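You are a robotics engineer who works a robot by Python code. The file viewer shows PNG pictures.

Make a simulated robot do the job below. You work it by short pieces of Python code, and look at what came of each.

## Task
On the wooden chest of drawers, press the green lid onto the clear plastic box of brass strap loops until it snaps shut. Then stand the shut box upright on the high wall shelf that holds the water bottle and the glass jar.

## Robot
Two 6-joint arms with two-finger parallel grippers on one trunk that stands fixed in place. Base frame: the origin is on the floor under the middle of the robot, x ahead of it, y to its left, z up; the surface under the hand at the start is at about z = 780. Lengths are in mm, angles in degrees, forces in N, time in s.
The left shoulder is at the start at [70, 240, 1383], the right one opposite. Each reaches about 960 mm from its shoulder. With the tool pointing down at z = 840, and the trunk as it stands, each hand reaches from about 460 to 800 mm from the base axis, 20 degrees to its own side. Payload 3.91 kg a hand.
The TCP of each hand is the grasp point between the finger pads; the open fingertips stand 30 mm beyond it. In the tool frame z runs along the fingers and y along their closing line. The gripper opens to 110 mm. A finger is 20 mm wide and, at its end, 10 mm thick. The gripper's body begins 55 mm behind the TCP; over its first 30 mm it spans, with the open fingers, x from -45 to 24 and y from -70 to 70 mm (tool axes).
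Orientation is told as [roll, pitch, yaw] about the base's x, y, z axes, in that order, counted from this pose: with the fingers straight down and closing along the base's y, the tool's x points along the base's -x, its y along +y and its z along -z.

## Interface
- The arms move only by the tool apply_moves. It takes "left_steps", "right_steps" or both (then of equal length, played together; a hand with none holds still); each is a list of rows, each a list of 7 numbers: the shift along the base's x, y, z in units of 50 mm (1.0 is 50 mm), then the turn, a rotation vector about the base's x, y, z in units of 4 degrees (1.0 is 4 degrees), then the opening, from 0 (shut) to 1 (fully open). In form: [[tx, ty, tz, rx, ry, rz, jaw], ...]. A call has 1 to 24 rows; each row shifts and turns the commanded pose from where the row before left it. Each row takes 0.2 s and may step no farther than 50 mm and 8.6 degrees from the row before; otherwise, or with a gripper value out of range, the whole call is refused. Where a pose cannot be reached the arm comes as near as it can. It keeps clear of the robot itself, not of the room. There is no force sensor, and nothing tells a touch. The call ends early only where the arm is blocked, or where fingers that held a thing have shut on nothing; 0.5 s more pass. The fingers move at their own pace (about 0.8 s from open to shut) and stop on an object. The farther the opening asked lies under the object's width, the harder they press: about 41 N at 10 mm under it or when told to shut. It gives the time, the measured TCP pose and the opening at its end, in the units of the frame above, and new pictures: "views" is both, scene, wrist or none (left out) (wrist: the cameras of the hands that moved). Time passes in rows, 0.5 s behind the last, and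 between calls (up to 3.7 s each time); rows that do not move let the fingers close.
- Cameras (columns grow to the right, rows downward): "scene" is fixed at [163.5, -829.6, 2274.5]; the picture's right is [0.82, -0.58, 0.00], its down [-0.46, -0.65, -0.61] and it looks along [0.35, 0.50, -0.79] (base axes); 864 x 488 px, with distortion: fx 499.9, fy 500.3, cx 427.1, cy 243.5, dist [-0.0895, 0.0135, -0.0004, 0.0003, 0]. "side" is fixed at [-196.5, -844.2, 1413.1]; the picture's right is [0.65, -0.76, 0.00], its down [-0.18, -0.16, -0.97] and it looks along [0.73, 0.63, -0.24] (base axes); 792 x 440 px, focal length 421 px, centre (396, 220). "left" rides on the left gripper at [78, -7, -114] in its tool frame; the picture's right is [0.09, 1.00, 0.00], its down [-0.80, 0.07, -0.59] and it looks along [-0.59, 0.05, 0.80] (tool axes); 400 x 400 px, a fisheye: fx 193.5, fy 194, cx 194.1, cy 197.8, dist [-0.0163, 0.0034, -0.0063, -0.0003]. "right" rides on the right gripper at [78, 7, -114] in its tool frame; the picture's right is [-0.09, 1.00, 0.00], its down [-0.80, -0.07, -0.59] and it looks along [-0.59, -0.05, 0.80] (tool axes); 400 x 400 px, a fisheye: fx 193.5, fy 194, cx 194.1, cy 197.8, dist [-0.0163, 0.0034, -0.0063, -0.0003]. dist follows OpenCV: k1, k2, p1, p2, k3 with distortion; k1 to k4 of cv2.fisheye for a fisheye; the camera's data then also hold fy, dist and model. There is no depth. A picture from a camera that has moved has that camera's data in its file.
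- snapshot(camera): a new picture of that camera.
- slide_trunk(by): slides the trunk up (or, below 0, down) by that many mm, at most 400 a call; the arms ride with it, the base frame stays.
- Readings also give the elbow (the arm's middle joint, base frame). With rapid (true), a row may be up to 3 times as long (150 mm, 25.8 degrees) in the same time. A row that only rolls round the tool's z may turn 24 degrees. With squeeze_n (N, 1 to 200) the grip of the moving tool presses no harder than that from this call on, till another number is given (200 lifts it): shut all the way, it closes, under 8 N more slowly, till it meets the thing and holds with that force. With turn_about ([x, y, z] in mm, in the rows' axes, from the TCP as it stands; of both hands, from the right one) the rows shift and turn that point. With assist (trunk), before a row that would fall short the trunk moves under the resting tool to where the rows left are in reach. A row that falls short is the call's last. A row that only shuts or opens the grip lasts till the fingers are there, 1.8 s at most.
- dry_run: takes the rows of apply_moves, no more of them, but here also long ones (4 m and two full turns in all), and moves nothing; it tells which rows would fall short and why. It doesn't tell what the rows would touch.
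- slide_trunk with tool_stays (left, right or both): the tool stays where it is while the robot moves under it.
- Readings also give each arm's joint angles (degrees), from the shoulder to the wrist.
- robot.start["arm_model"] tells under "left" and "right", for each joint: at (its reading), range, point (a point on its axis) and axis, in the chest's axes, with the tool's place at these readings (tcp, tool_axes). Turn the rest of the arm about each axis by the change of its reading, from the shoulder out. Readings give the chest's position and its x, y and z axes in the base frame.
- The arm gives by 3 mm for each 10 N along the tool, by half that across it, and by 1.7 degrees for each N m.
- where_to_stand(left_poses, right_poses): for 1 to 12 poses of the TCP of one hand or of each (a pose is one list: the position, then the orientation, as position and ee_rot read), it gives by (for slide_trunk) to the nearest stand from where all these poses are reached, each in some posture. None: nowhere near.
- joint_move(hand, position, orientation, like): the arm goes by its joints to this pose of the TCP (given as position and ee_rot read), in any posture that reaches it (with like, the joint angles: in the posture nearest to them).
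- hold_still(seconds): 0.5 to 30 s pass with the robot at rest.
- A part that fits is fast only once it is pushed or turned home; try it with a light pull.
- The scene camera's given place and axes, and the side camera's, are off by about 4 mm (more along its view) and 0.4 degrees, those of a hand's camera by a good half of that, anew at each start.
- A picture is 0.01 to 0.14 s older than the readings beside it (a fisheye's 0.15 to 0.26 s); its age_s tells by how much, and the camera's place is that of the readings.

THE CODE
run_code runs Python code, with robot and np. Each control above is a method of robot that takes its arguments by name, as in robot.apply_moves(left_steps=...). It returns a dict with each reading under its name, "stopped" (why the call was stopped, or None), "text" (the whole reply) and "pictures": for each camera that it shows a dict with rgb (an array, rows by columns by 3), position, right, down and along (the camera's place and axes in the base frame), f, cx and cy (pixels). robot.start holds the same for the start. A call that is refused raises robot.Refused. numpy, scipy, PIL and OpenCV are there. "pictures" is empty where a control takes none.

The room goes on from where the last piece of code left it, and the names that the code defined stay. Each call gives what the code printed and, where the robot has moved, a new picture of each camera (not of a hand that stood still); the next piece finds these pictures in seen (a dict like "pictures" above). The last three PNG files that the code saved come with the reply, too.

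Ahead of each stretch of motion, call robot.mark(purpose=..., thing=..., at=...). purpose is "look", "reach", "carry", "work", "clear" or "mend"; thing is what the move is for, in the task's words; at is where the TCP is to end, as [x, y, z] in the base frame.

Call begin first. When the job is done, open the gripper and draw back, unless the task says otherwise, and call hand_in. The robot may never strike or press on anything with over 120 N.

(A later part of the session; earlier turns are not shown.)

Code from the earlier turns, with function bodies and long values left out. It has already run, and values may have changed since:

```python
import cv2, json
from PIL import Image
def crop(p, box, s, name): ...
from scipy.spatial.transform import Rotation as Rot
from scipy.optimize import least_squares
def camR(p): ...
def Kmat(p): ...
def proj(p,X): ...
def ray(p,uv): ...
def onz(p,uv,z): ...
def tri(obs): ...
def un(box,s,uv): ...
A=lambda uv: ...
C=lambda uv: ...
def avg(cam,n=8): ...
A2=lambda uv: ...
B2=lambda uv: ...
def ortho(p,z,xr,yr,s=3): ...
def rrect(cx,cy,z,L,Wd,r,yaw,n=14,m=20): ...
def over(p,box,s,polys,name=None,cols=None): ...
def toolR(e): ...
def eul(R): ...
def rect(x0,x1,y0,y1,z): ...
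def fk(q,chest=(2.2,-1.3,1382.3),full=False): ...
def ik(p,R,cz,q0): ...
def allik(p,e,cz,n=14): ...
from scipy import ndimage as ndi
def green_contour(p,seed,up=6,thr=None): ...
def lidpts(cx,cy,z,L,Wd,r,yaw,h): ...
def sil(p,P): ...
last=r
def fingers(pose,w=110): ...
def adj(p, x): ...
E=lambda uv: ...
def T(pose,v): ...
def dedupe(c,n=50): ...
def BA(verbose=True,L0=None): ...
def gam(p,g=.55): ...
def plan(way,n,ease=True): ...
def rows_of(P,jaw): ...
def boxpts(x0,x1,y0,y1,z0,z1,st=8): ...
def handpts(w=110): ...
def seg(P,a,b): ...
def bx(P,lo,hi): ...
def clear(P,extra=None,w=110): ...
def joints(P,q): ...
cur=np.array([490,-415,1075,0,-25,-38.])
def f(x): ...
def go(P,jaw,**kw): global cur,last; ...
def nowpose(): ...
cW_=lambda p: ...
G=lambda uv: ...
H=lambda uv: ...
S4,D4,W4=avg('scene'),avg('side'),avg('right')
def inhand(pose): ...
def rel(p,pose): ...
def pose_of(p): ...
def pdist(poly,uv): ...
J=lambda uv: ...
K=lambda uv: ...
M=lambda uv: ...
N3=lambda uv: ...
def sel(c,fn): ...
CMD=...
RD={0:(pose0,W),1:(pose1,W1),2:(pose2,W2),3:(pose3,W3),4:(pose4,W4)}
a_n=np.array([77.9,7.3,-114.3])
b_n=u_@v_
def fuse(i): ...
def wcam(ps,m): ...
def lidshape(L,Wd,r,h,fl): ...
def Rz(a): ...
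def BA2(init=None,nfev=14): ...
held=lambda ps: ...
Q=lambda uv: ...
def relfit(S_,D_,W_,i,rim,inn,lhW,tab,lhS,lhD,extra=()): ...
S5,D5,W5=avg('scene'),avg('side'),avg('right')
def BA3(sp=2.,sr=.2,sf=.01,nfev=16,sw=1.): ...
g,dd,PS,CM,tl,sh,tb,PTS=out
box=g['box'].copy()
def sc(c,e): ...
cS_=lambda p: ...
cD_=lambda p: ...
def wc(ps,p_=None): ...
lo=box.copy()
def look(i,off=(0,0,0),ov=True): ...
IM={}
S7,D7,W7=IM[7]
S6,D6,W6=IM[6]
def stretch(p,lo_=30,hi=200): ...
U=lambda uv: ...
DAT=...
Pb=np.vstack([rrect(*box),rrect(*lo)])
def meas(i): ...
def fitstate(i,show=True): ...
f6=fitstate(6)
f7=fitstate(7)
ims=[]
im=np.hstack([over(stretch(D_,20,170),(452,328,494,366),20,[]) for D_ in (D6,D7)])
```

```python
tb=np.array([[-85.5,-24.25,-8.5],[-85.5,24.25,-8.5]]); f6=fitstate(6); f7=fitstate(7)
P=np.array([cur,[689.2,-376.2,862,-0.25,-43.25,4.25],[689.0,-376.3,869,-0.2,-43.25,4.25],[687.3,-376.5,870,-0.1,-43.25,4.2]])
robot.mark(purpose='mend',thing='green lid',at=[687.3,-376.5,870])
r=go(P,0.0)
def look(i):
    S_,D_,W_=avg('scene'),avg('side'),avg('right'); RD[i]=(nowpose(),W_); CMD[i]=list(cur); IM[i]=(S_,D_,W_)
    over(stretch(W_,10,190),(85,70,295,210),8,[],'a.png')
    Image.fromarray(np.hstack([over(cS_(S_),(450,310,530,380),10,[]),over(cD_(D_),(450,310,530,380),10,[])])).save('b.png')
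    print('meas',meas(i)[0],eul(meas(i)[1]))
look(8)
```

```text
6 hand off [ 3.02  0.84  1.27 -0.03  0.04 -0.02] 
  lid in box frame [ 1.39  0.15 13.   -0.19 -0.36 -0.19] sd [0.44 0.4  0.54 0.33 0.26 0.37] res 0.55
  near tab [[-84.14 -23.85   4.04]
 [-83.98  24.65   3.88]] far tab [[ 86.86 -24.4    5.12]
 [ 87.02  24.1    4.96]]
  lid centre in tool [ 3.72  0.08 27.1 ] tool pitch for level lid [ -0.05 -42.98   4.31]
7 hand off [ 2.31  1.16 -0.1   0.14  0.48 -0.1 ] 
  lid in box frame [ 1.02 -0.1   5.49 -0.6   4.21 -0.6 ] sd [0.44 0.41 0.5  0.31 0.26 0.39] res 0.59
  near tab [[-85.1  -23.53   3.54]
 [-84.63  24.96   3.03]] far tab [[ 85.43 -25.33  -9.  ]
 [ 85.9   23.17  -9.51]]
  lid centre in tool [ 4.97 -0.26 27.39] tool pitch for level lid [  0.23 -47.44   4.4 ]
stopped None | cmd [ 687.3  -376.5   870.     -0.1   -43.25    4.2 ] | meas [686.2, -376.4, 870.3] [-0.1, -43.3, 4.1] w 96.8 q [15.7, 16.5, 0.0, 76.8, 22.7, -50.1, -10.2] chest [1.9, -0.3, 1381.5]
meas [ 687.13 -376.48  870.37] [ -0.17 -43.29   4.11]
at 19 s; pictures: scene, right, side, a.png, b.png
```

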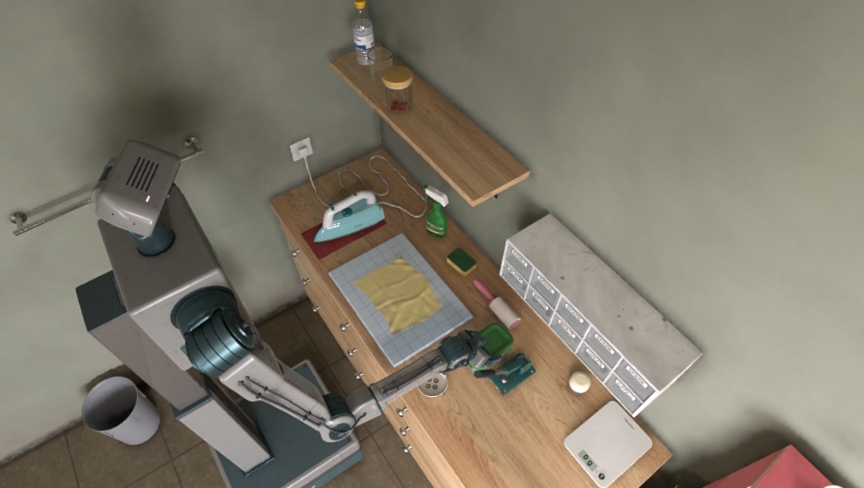

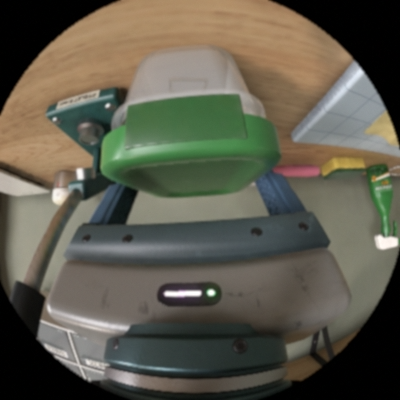

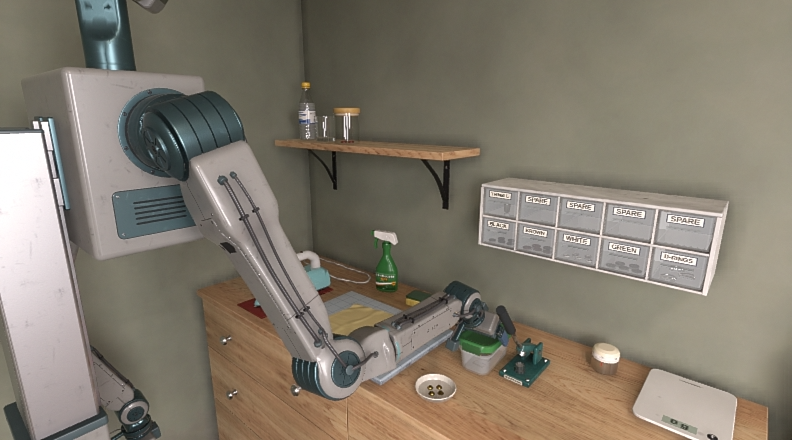

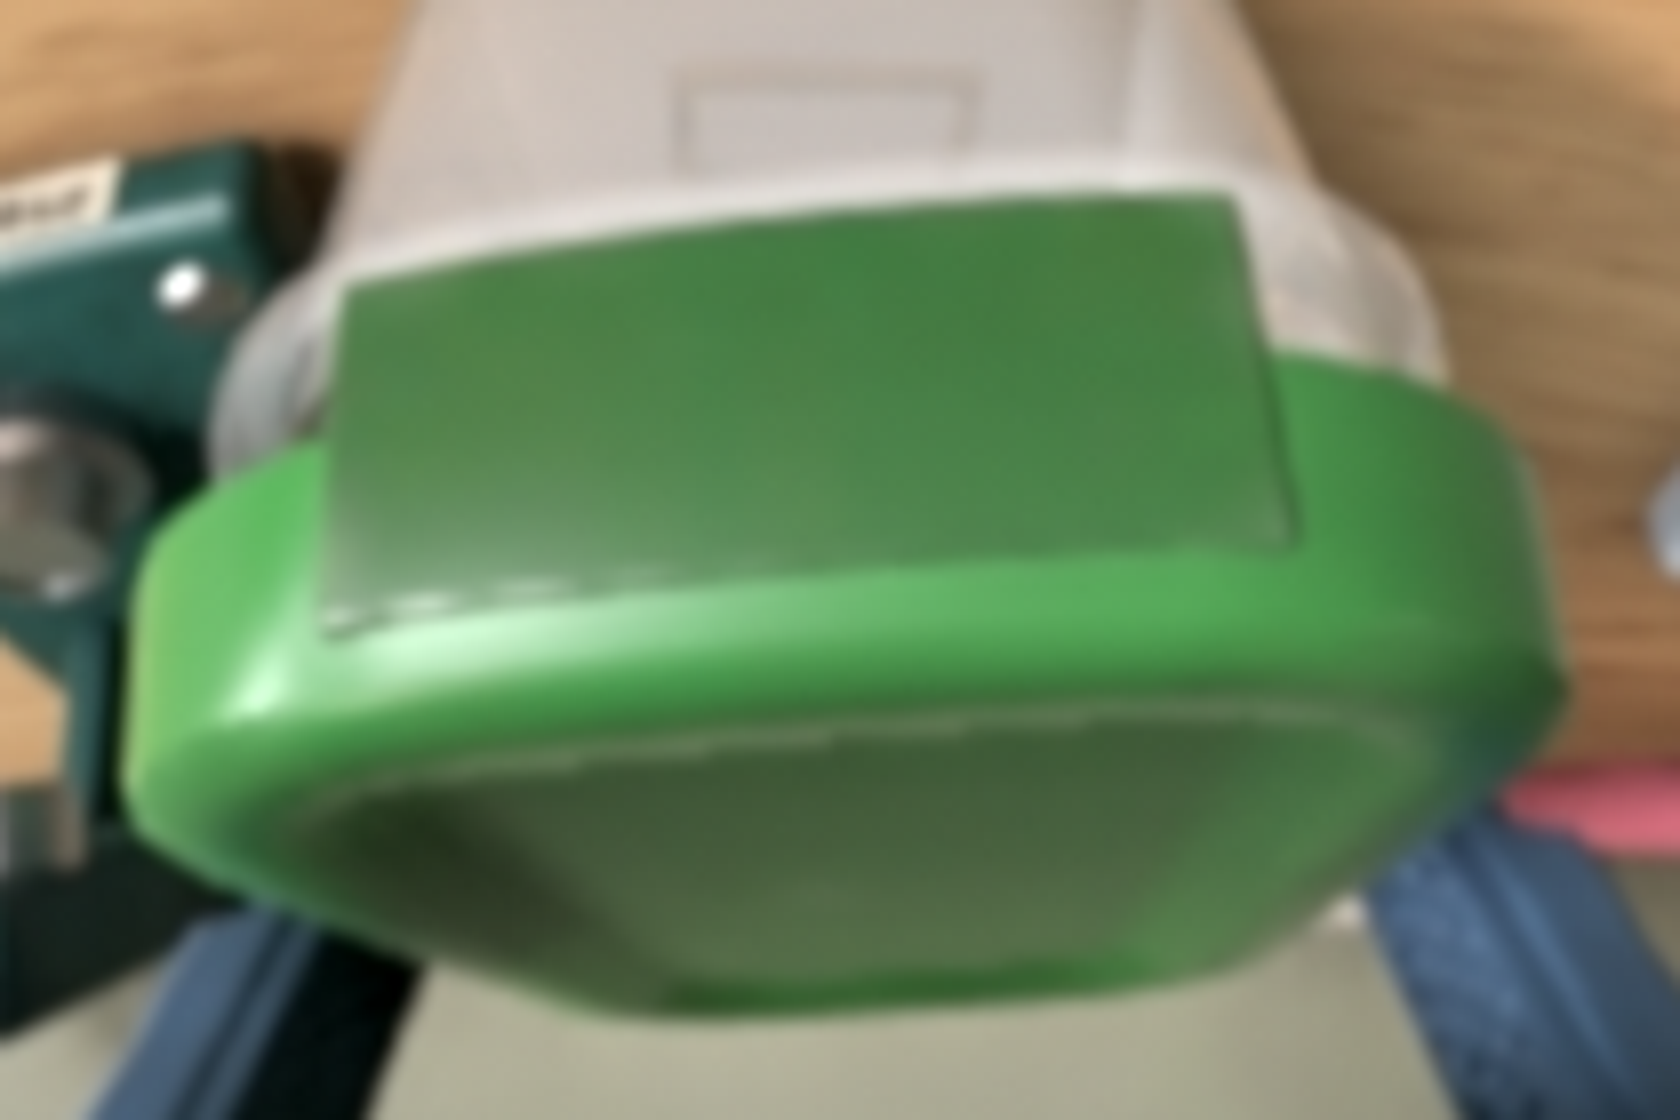

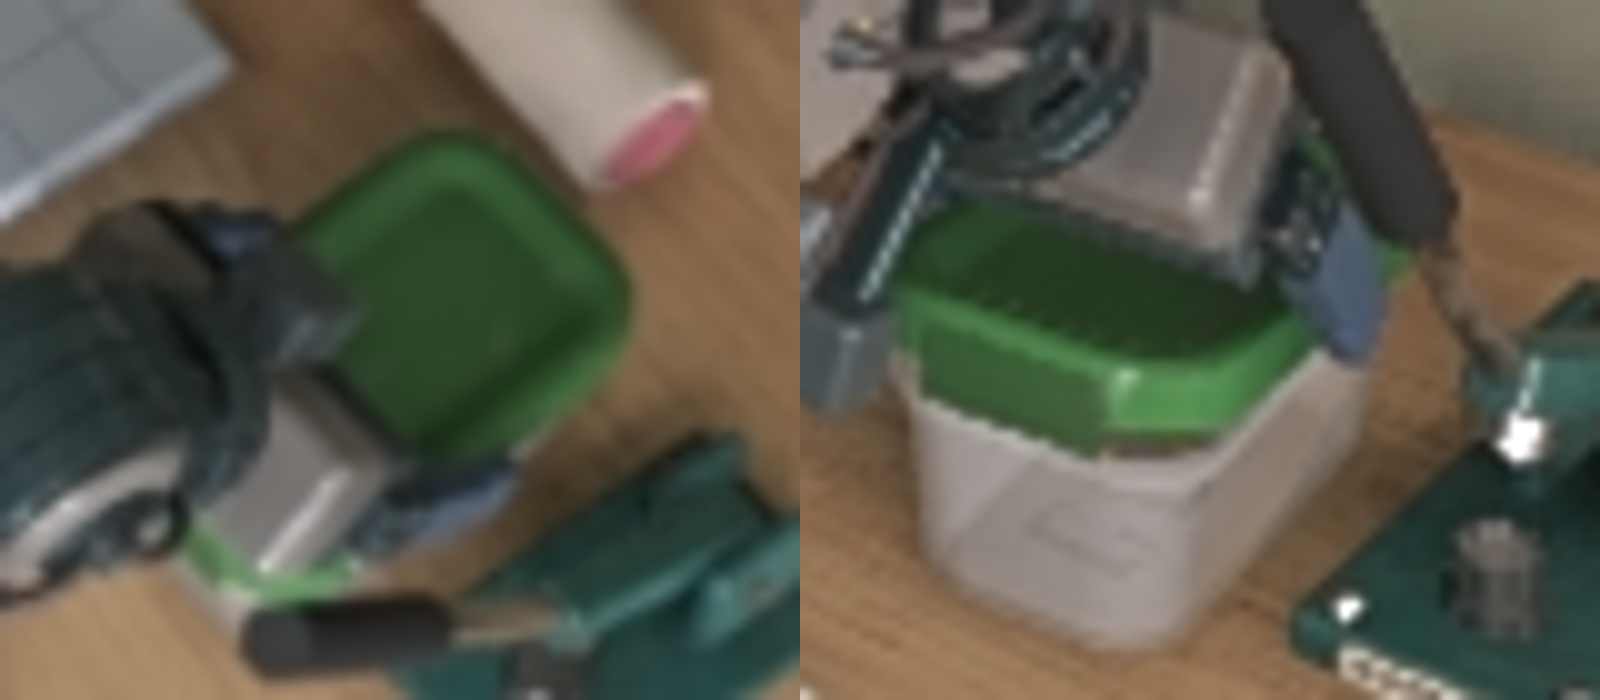

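```python
def shift(a,b,box_):
    x0,y0,x1,y1=box_; A_=cv2.GaussianBlur(np.array(a['rgb']).astype(np.float32),(0,0),.7); B_=cv2.GaussianBlur(np.array(b['rgb']).astype(np.float32),(0,0),.7)
    def f(x):
        Bs=ndi.shift(B_[y0-8:y1+8,x0-8:x1+8],(-x[1],-x[0],0),order=3,mode='nearest')[8:-8,8:-8]
        return (Bs*x[2]-A_[y0:y1,x0:x1]).ravel().astype(float)
    o=least_squares(f,[.1,.1,1.],diff_step=.05); return o.x
for i in (6,7,8): print(i,'box in side',shift(D5,IM[i][1],(458,361,502,378)),'press',shift(D5,IM[i][1],(505,362,545,388)))
cd=cD_(D5); print('px per mm x',proj(cd,[641,-380,790])-proj(cd,[640,-380,790]),'y',proj(cd,[640,-379,790])-proj(cd,[640,-380,790]),'z',proj(cd,[640,-380,791])-proj(cd,[640,-380,790]))
DAT[8]=dict(rim=[U(u) for u in [(211,465),(211,420),(232,350),(275,292),(335,250),(450,210),(620,175),(800,152),(1000,139),(1150,139),(1300,172),(1380,225),(1428,295),(1448,370)]],
  lid=[U(u) for u in [(305,442),(210,488),(158,532),(134,610),(123,750),(130,810),(200,872),(460,975),(600,1017),(700,1024),(900,1016),(1100,997),(1230,968),(1320,910),(1520,760),(1569,695),(1560,610),(1532,485),(1490,418),(1400,370),(1290,347)]],
  tab=[U((344,287)),U((1233,194))],top=[U((328,630)),U((1294,545))],pts=[('loop1a',U((975,76))),('loop1b',U((682,79)))])
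f8=fitstate(8)
```

```text
6 box in side [0.03 0.03 1.  ] press [-0.  0.  1.]
7 box in side [-0.04  0.05  1.  ] press [-0.01  0.    1.  ]
8 box in side [-0.39  0.23  1.  ] press [-0.  0.  1.]
px per mm x [[ 0.21 -0.18]] y [[-0.35 -0.15]] z [[ 0.02 -0.35]]
8 hand off [ 4.25  0.11 -0.4  -0.1   0.14 -0.02] 
  lid in box frame [-1.59 -0.72  6.89 -0.41  4.93 -0.75] sd [0.47 0.42 0.54 0.32 0.26 0.4 ] res 0.48
  near tab [[-87.8  -23.91   5.95]
 [-87.19  24.59   5.6 ]] far tab [[ 82.56 -26.13  -8.75]
 [ 83.16  22.36  -9.1 ]]
  lid centre in tool [ 4.99 -0.39 27.39] tool pitch for level lid [  0.19 -48.09   4.55]
at 19 s; pictures: none, as the robot has not moved
```

```python
P=np.array([cur,[686.7,-376.5,867.3,-0.05,-44.9,4.3],[686.0,-376.5,864.5,0,-46.5,4.4],[685.4,-376.5,861.6,0.05,-48.05,4.45],[685.4,-376.5,858.5,0.05,-48.05,4.45]])
print(clear(P,None,97))
robot.mark(purpose='work',thing='green lid',at=[685.4,-376.5,858.5])
r=go(P,0.0); look(9)
print('box in side',shift(D5,IM[9][1],(458,364,502,378)))
```

```text
{'grip': 18, 'rod': 25, 'press': 22, 'dish': 46, 'org': 158, 'shelf': 337, 'bracket': 309}
stopped None | cmd [ 685.4  -376.5   858.5     0.05  -48.05    4.45] | meas [685.5, -376.1, 858.4] [0.0, -47.9, 4.9] w 96.8 q [14.0, 16.5, 0.0, 75.4, 25.6, -42.7, -13.0] chest [1.9, -0.4, 1381.6]
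meas [ 685.84 -376.27  858.39] [ -0.12 -47.9    4.85]
box in side [-0.31  0.25  1.  ]
at 21 s; pictures: scene, right, side, a.png, b.png
```

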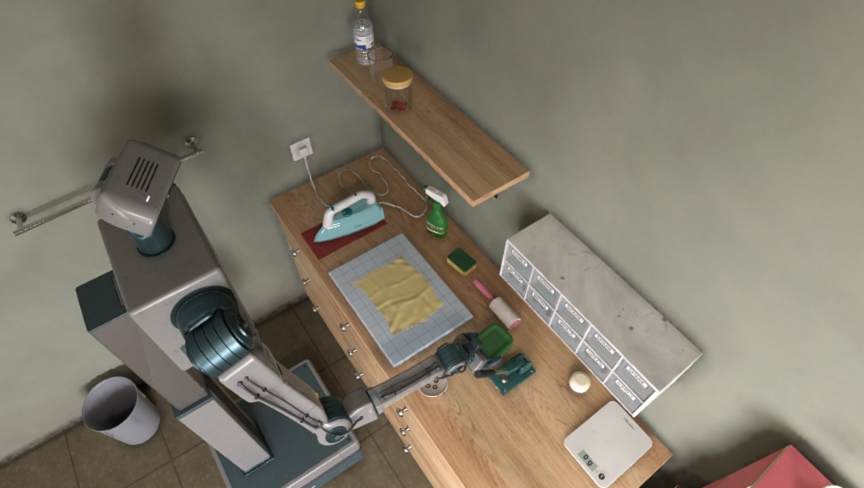

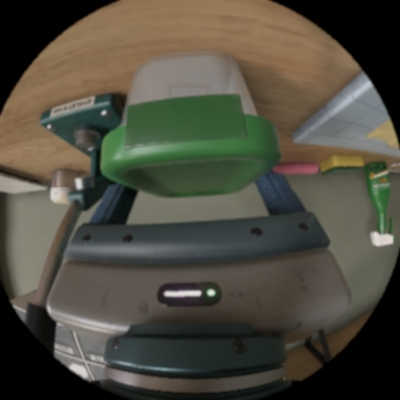

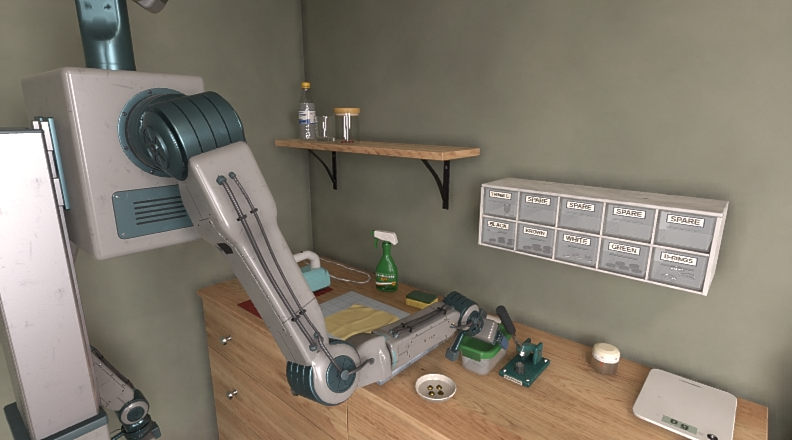

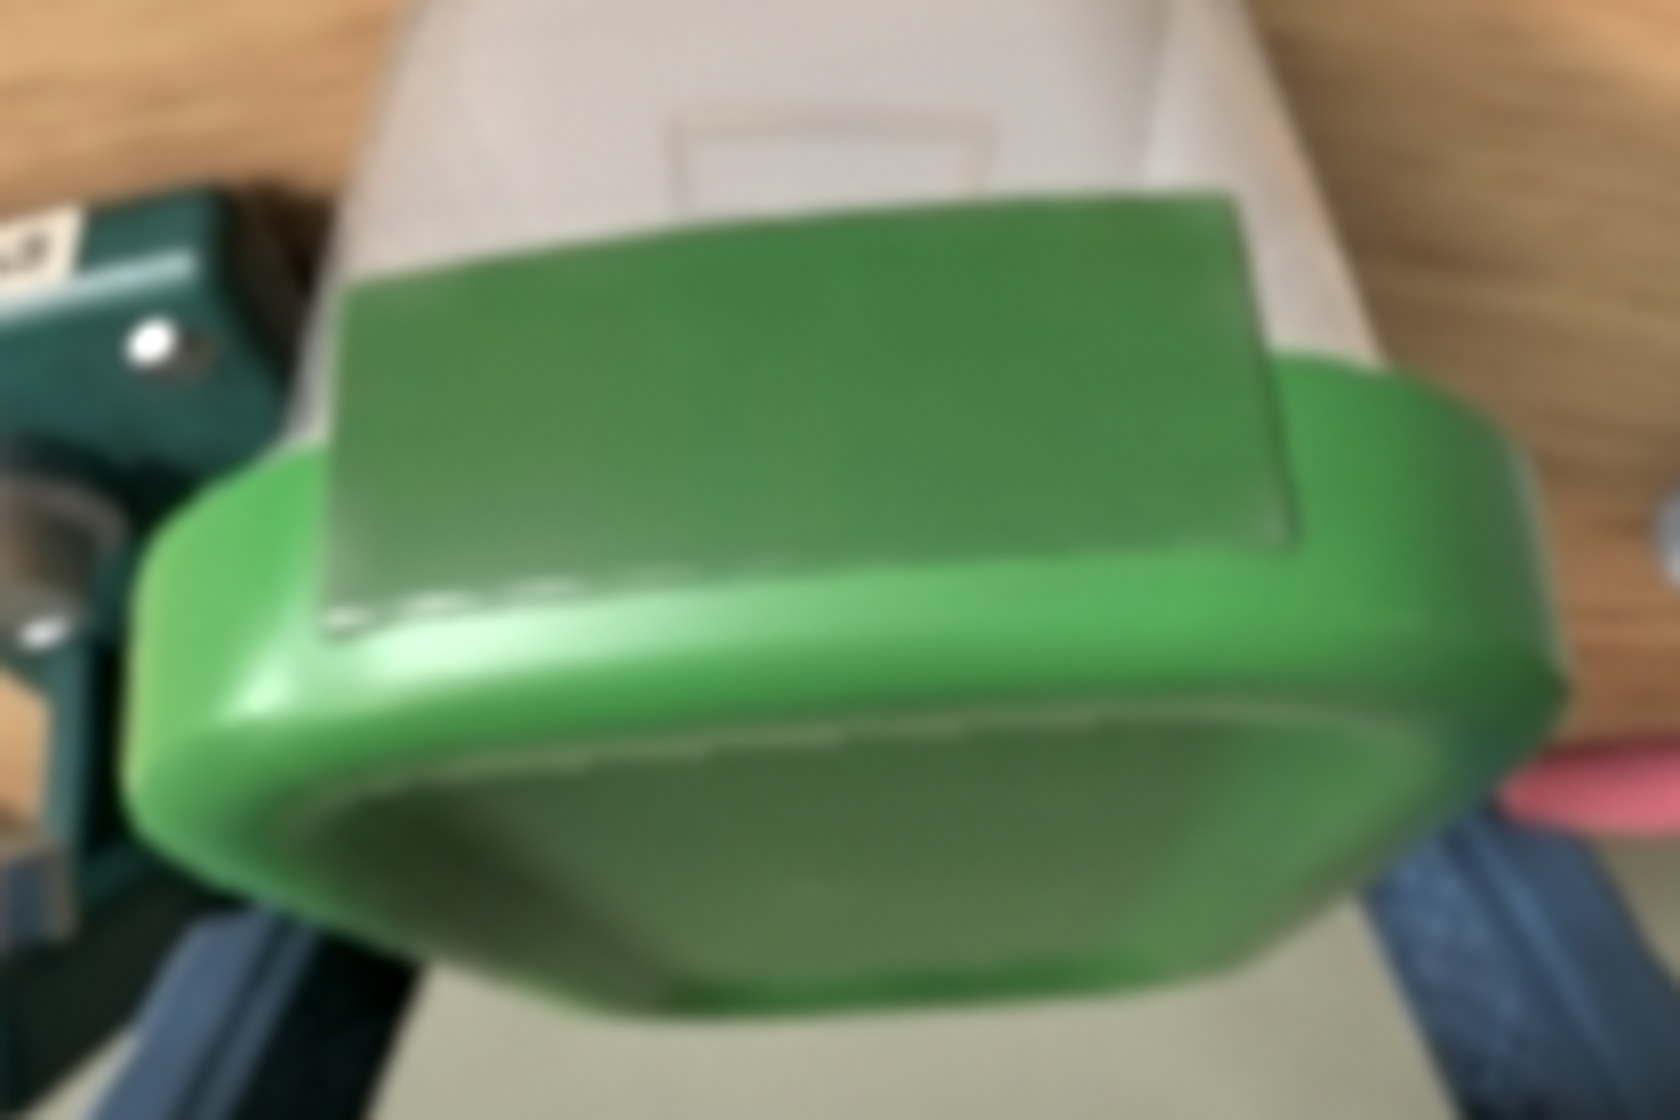

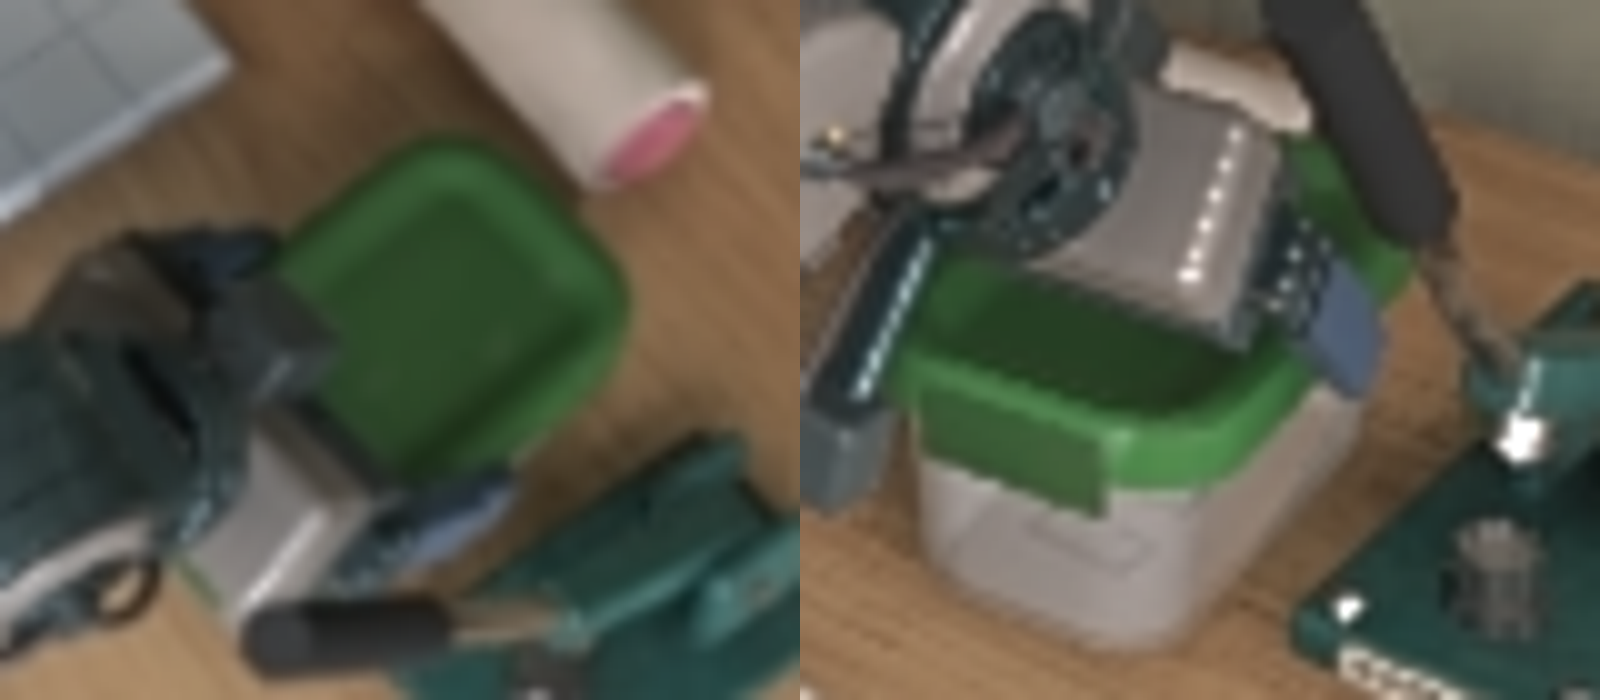

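```python
P=plan([cur,[685.6,-376.5,846,0.05,-48.05,4.45]],4,ease=False)
robot.mark(purpose='work',thing='green lid',at=[685.6,-376.5,846])
r=go(P,0.0); look(10)
print('box in side',shift(D5,IM[10][1],(458,367,502,378)))
print('lid near end in side',shift(IM[9][1],IM[10][1],(462,350,496,364)),'far end',shift(IM[9][1],IM[10][1],(507,336,512,343)))
```

```text
stopped None | cmd [ 685.6  -376.5   846.      0.05  -48.05    4.45] | meas [685.1, -376.1, 853.7] [-0.1, -48.6, 4.9] w 96.8 q [14.1, 16.3, 0.0, 74.1, 26.2, -41.0, -13.9] chest [-0.2, 0.6, 1382.9]
meas [ 685.69 -375.9   853.47] [ -0.13 -48.59   4.86]
box in side [-0.27  0.22  1.  ]
lid near end in side [-0.34  1.9   1.01] far end [-0.38  1.49  1.02]
at 22 s; pictures: scene, right, side, a.png, b.png
```

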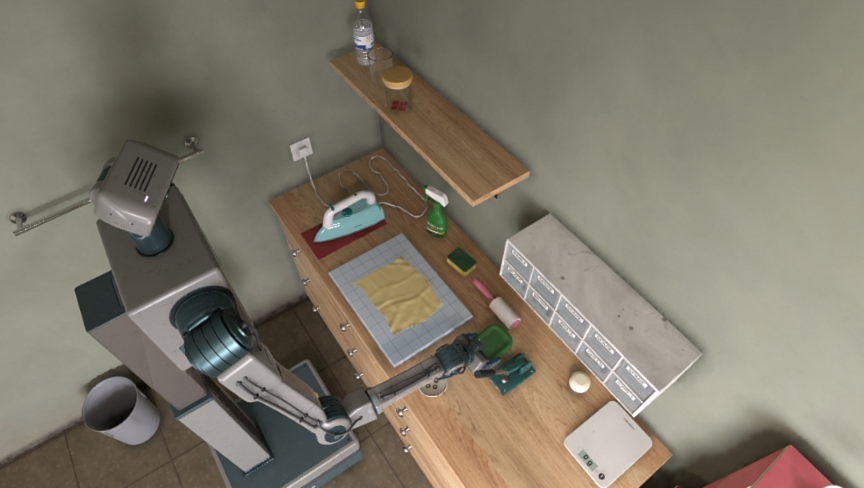

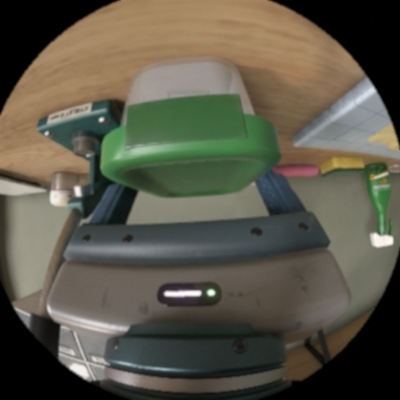

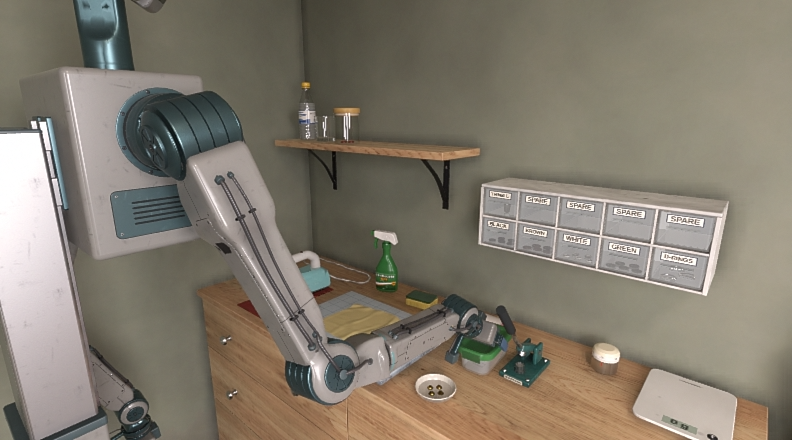

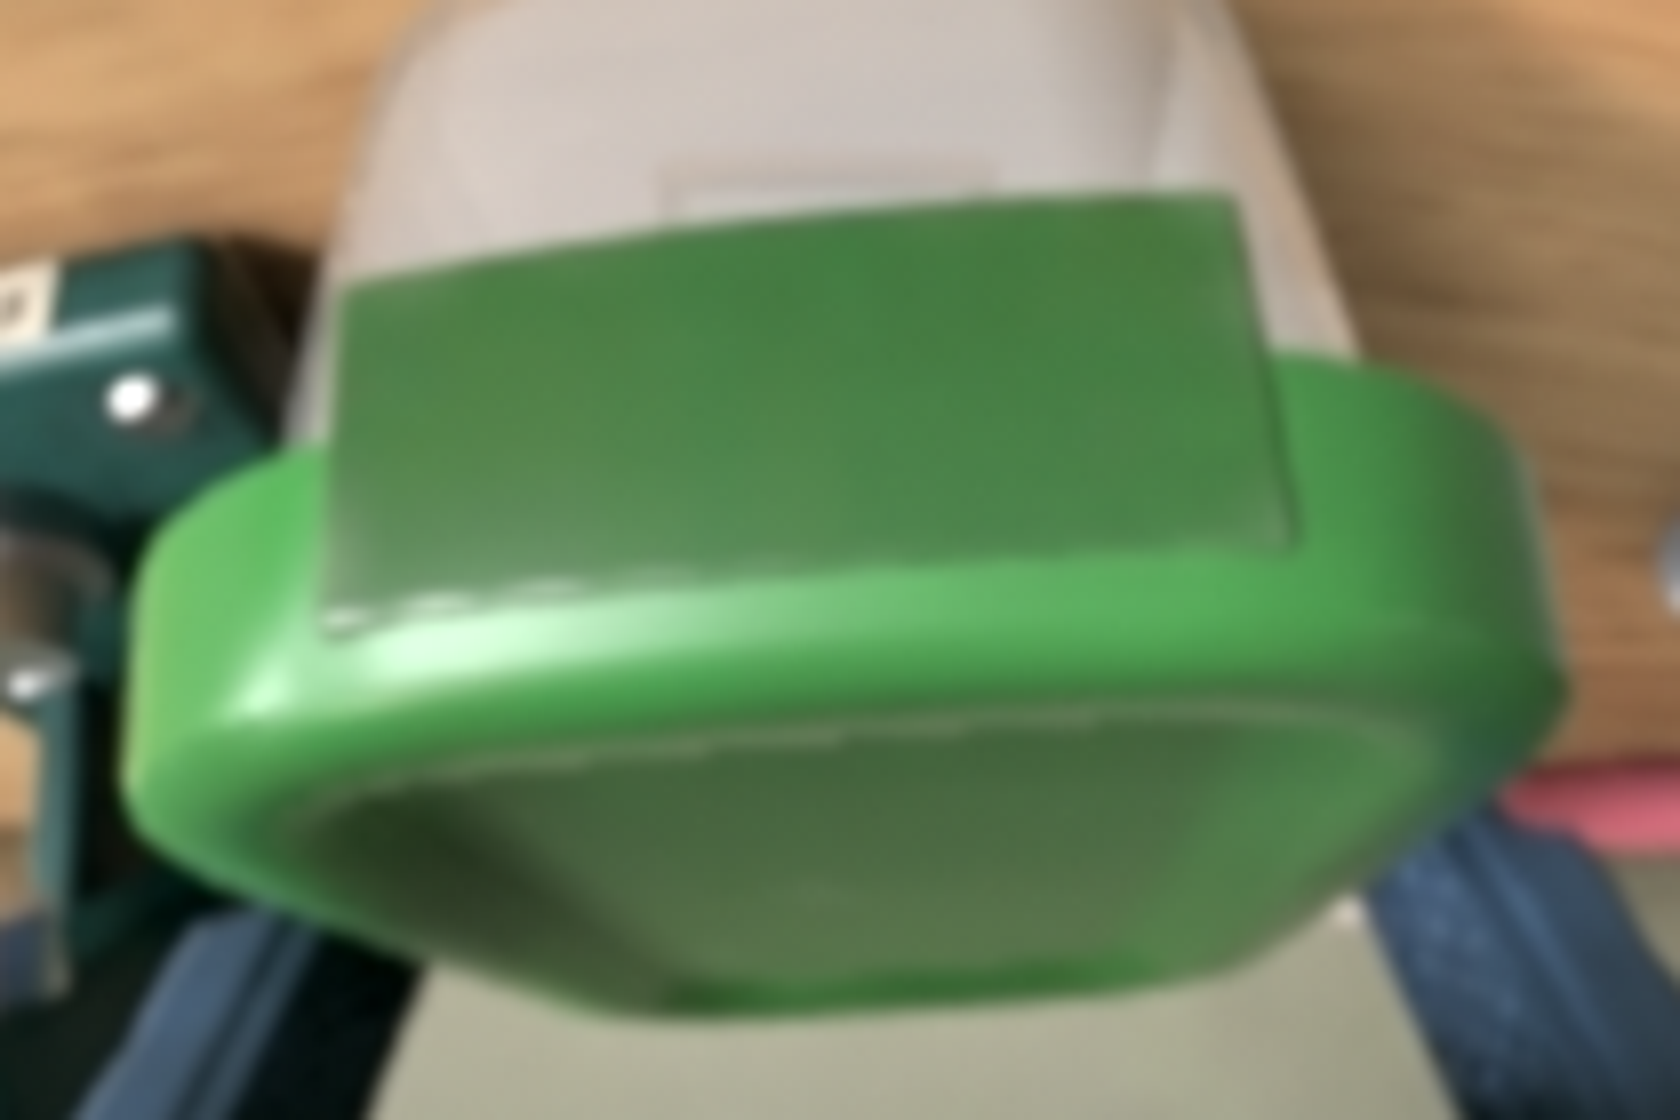

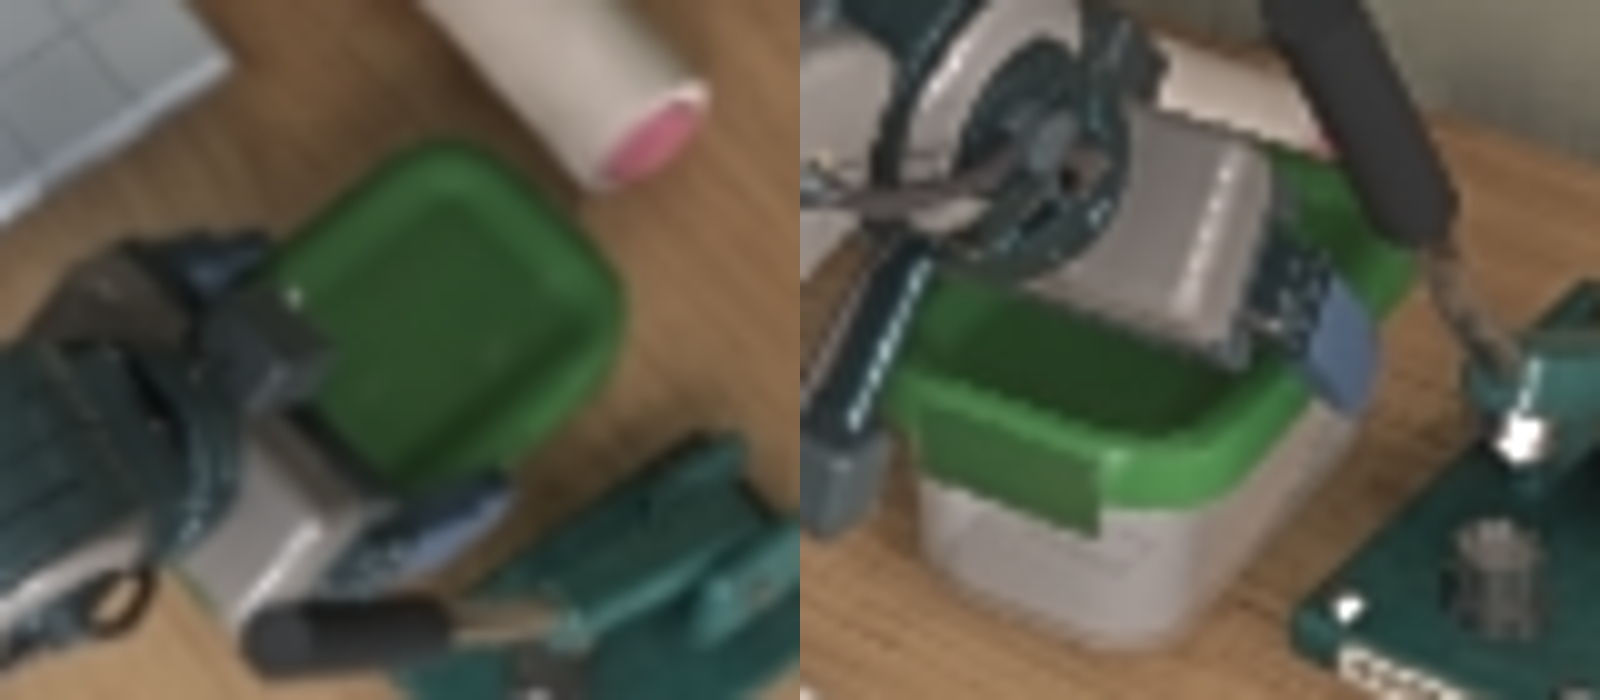

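```python
P=plan([cur,[686.0,-376.5,839.5,0.05,-47.7,4.45]],3,ease=False)
robot.mark(purpose='work',thing='green lid',at=[686,-376.5,839.5])
r=go(P,0.0); look(11)
print('lid near end in side',shift(IM[10][1],IM[11][1],(462,352,496,366)),'far end',shift(IM[10][1],IM[11][1],(507,337,512,344)))
print('lid in hand',shift(IM[10][2],IM[11][2],(120,90,260,150)))
```

```text
stopped None | cmd [ 686.   -376.5   839.5     0.05  -47.7     4.45] | meas [685.0, -375.8, 851.9] [0.1, -48.5, 4.7] w 96.8 q [14.3, 16.2, 0.0, 73.5, 26.3, -40.9, -14.2] chest [-2.4, 1.7, 1381.6]
meas [ 685.63 -375.8   852.13] [  0.02 -48.48   4.73]
lid near end in side [-0.04  0.36  1.01] far end [0.   0.34 1.  ]
lid in hand [0.41 0.02 1.01]
at 23 s; pictures: scene, side, a.png, b.png
```

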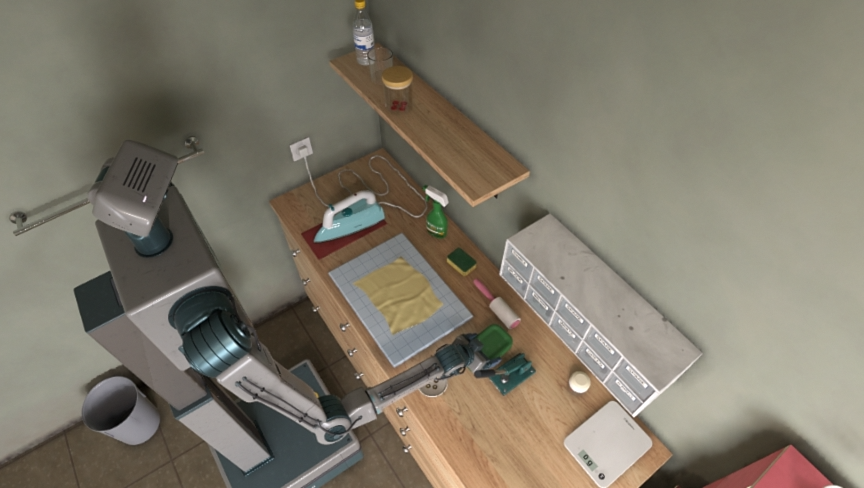

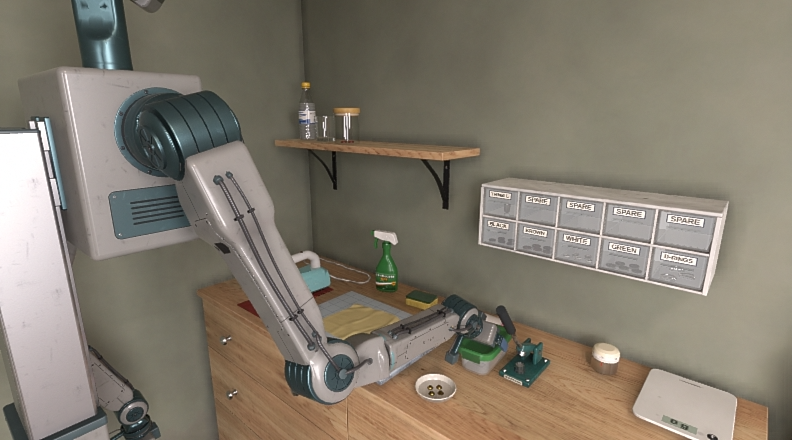

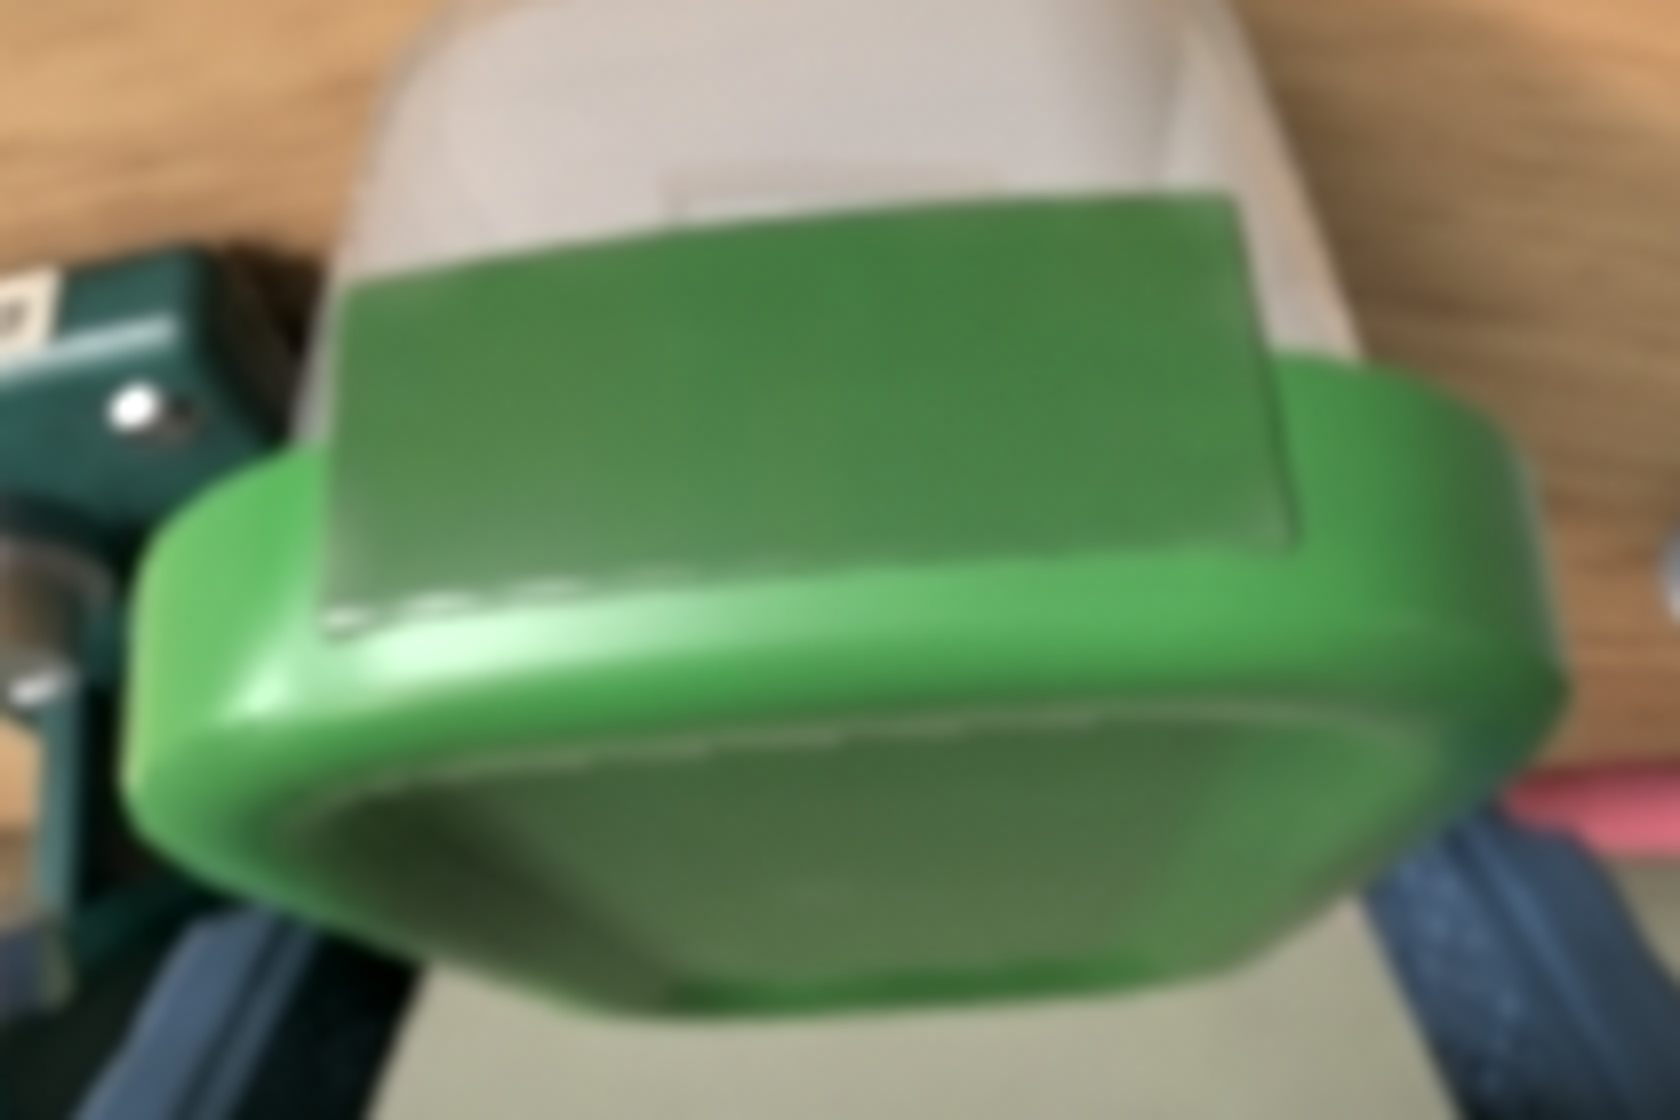

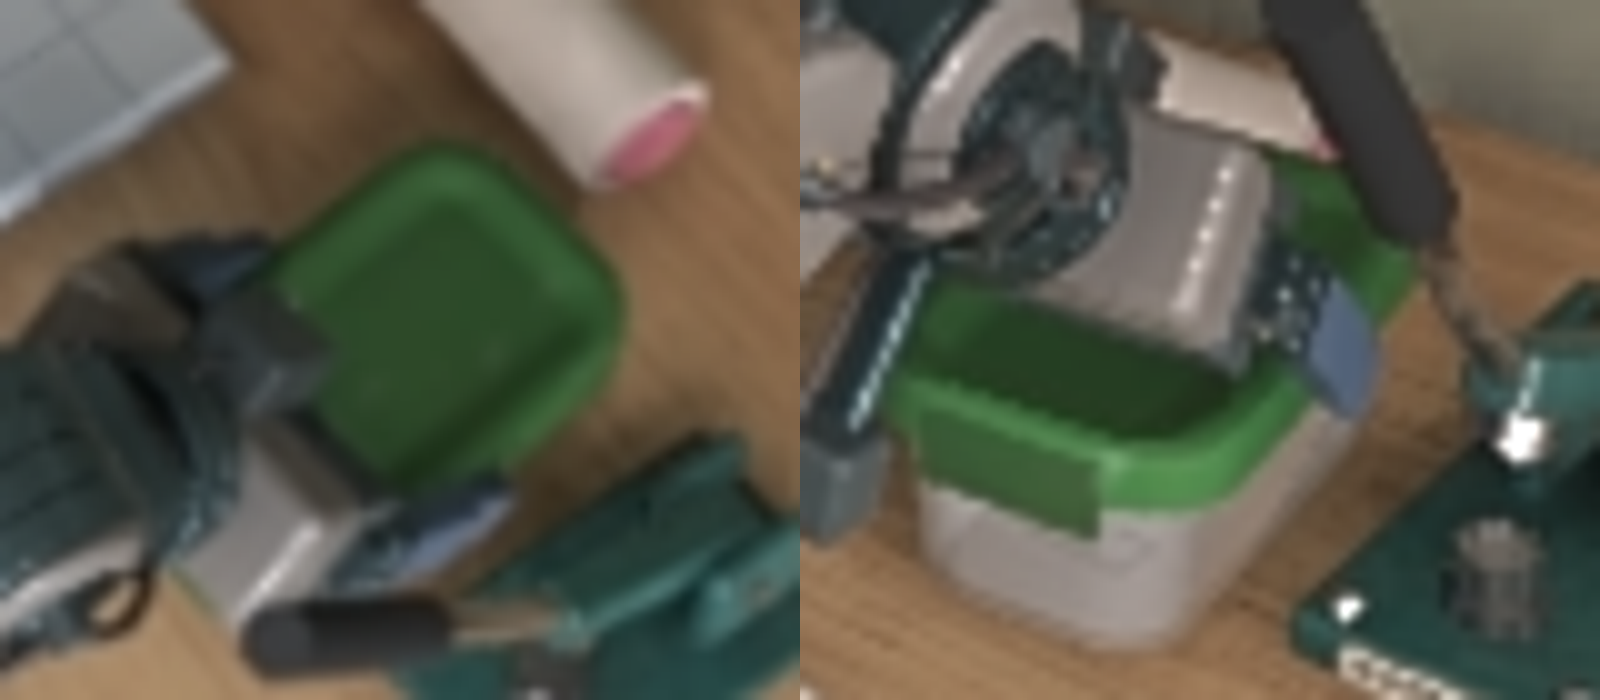

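```python
P=np.array([cur,[685.8,-376.4,846,0.05,-48.0,4.5],[685.6,-376.2,852,0.05,-48.3,4.6],[685.6,-376,857,0.05,-48.3,4.6],[685.6,-375.8,862,0.05,-48.3,4.6],[685.6,-375.6,866,0.05,-48.3,4.6]])
robot.mark(purpose='work',thing='green lid',at=[685.6,-375.6,866])
r=go(P,0.0); look(12)
print('box in hand',shift(IM[11][2],IM[12][2],(150,66,230,88)))
Image.fromarray(np.hstack([over(IM[i][2],(100,40,290,140),5,[]) for i in (11,12)])).save('c.png')
```

```text
stopped None | cmd [ 685.6  -375.6   866.      0.05  -48.3     4.6 ] | meas [685.3, -375.9, 865.9] [0.0, -48.4, 4.7] w 96.8 q [13.9, 16.7, 0.0, 76.7, 25.3, -43.4, -12.3] chest [1.4, -1.2, 1382.3]
meas [ 686.01 -375.46  866.34] [ -0.   -48.37   4.66]
box in hand [ 0.88 -0.53  0.97]
at 24 s; pictures: scene, right, side, a.png, b.png, c.png
```

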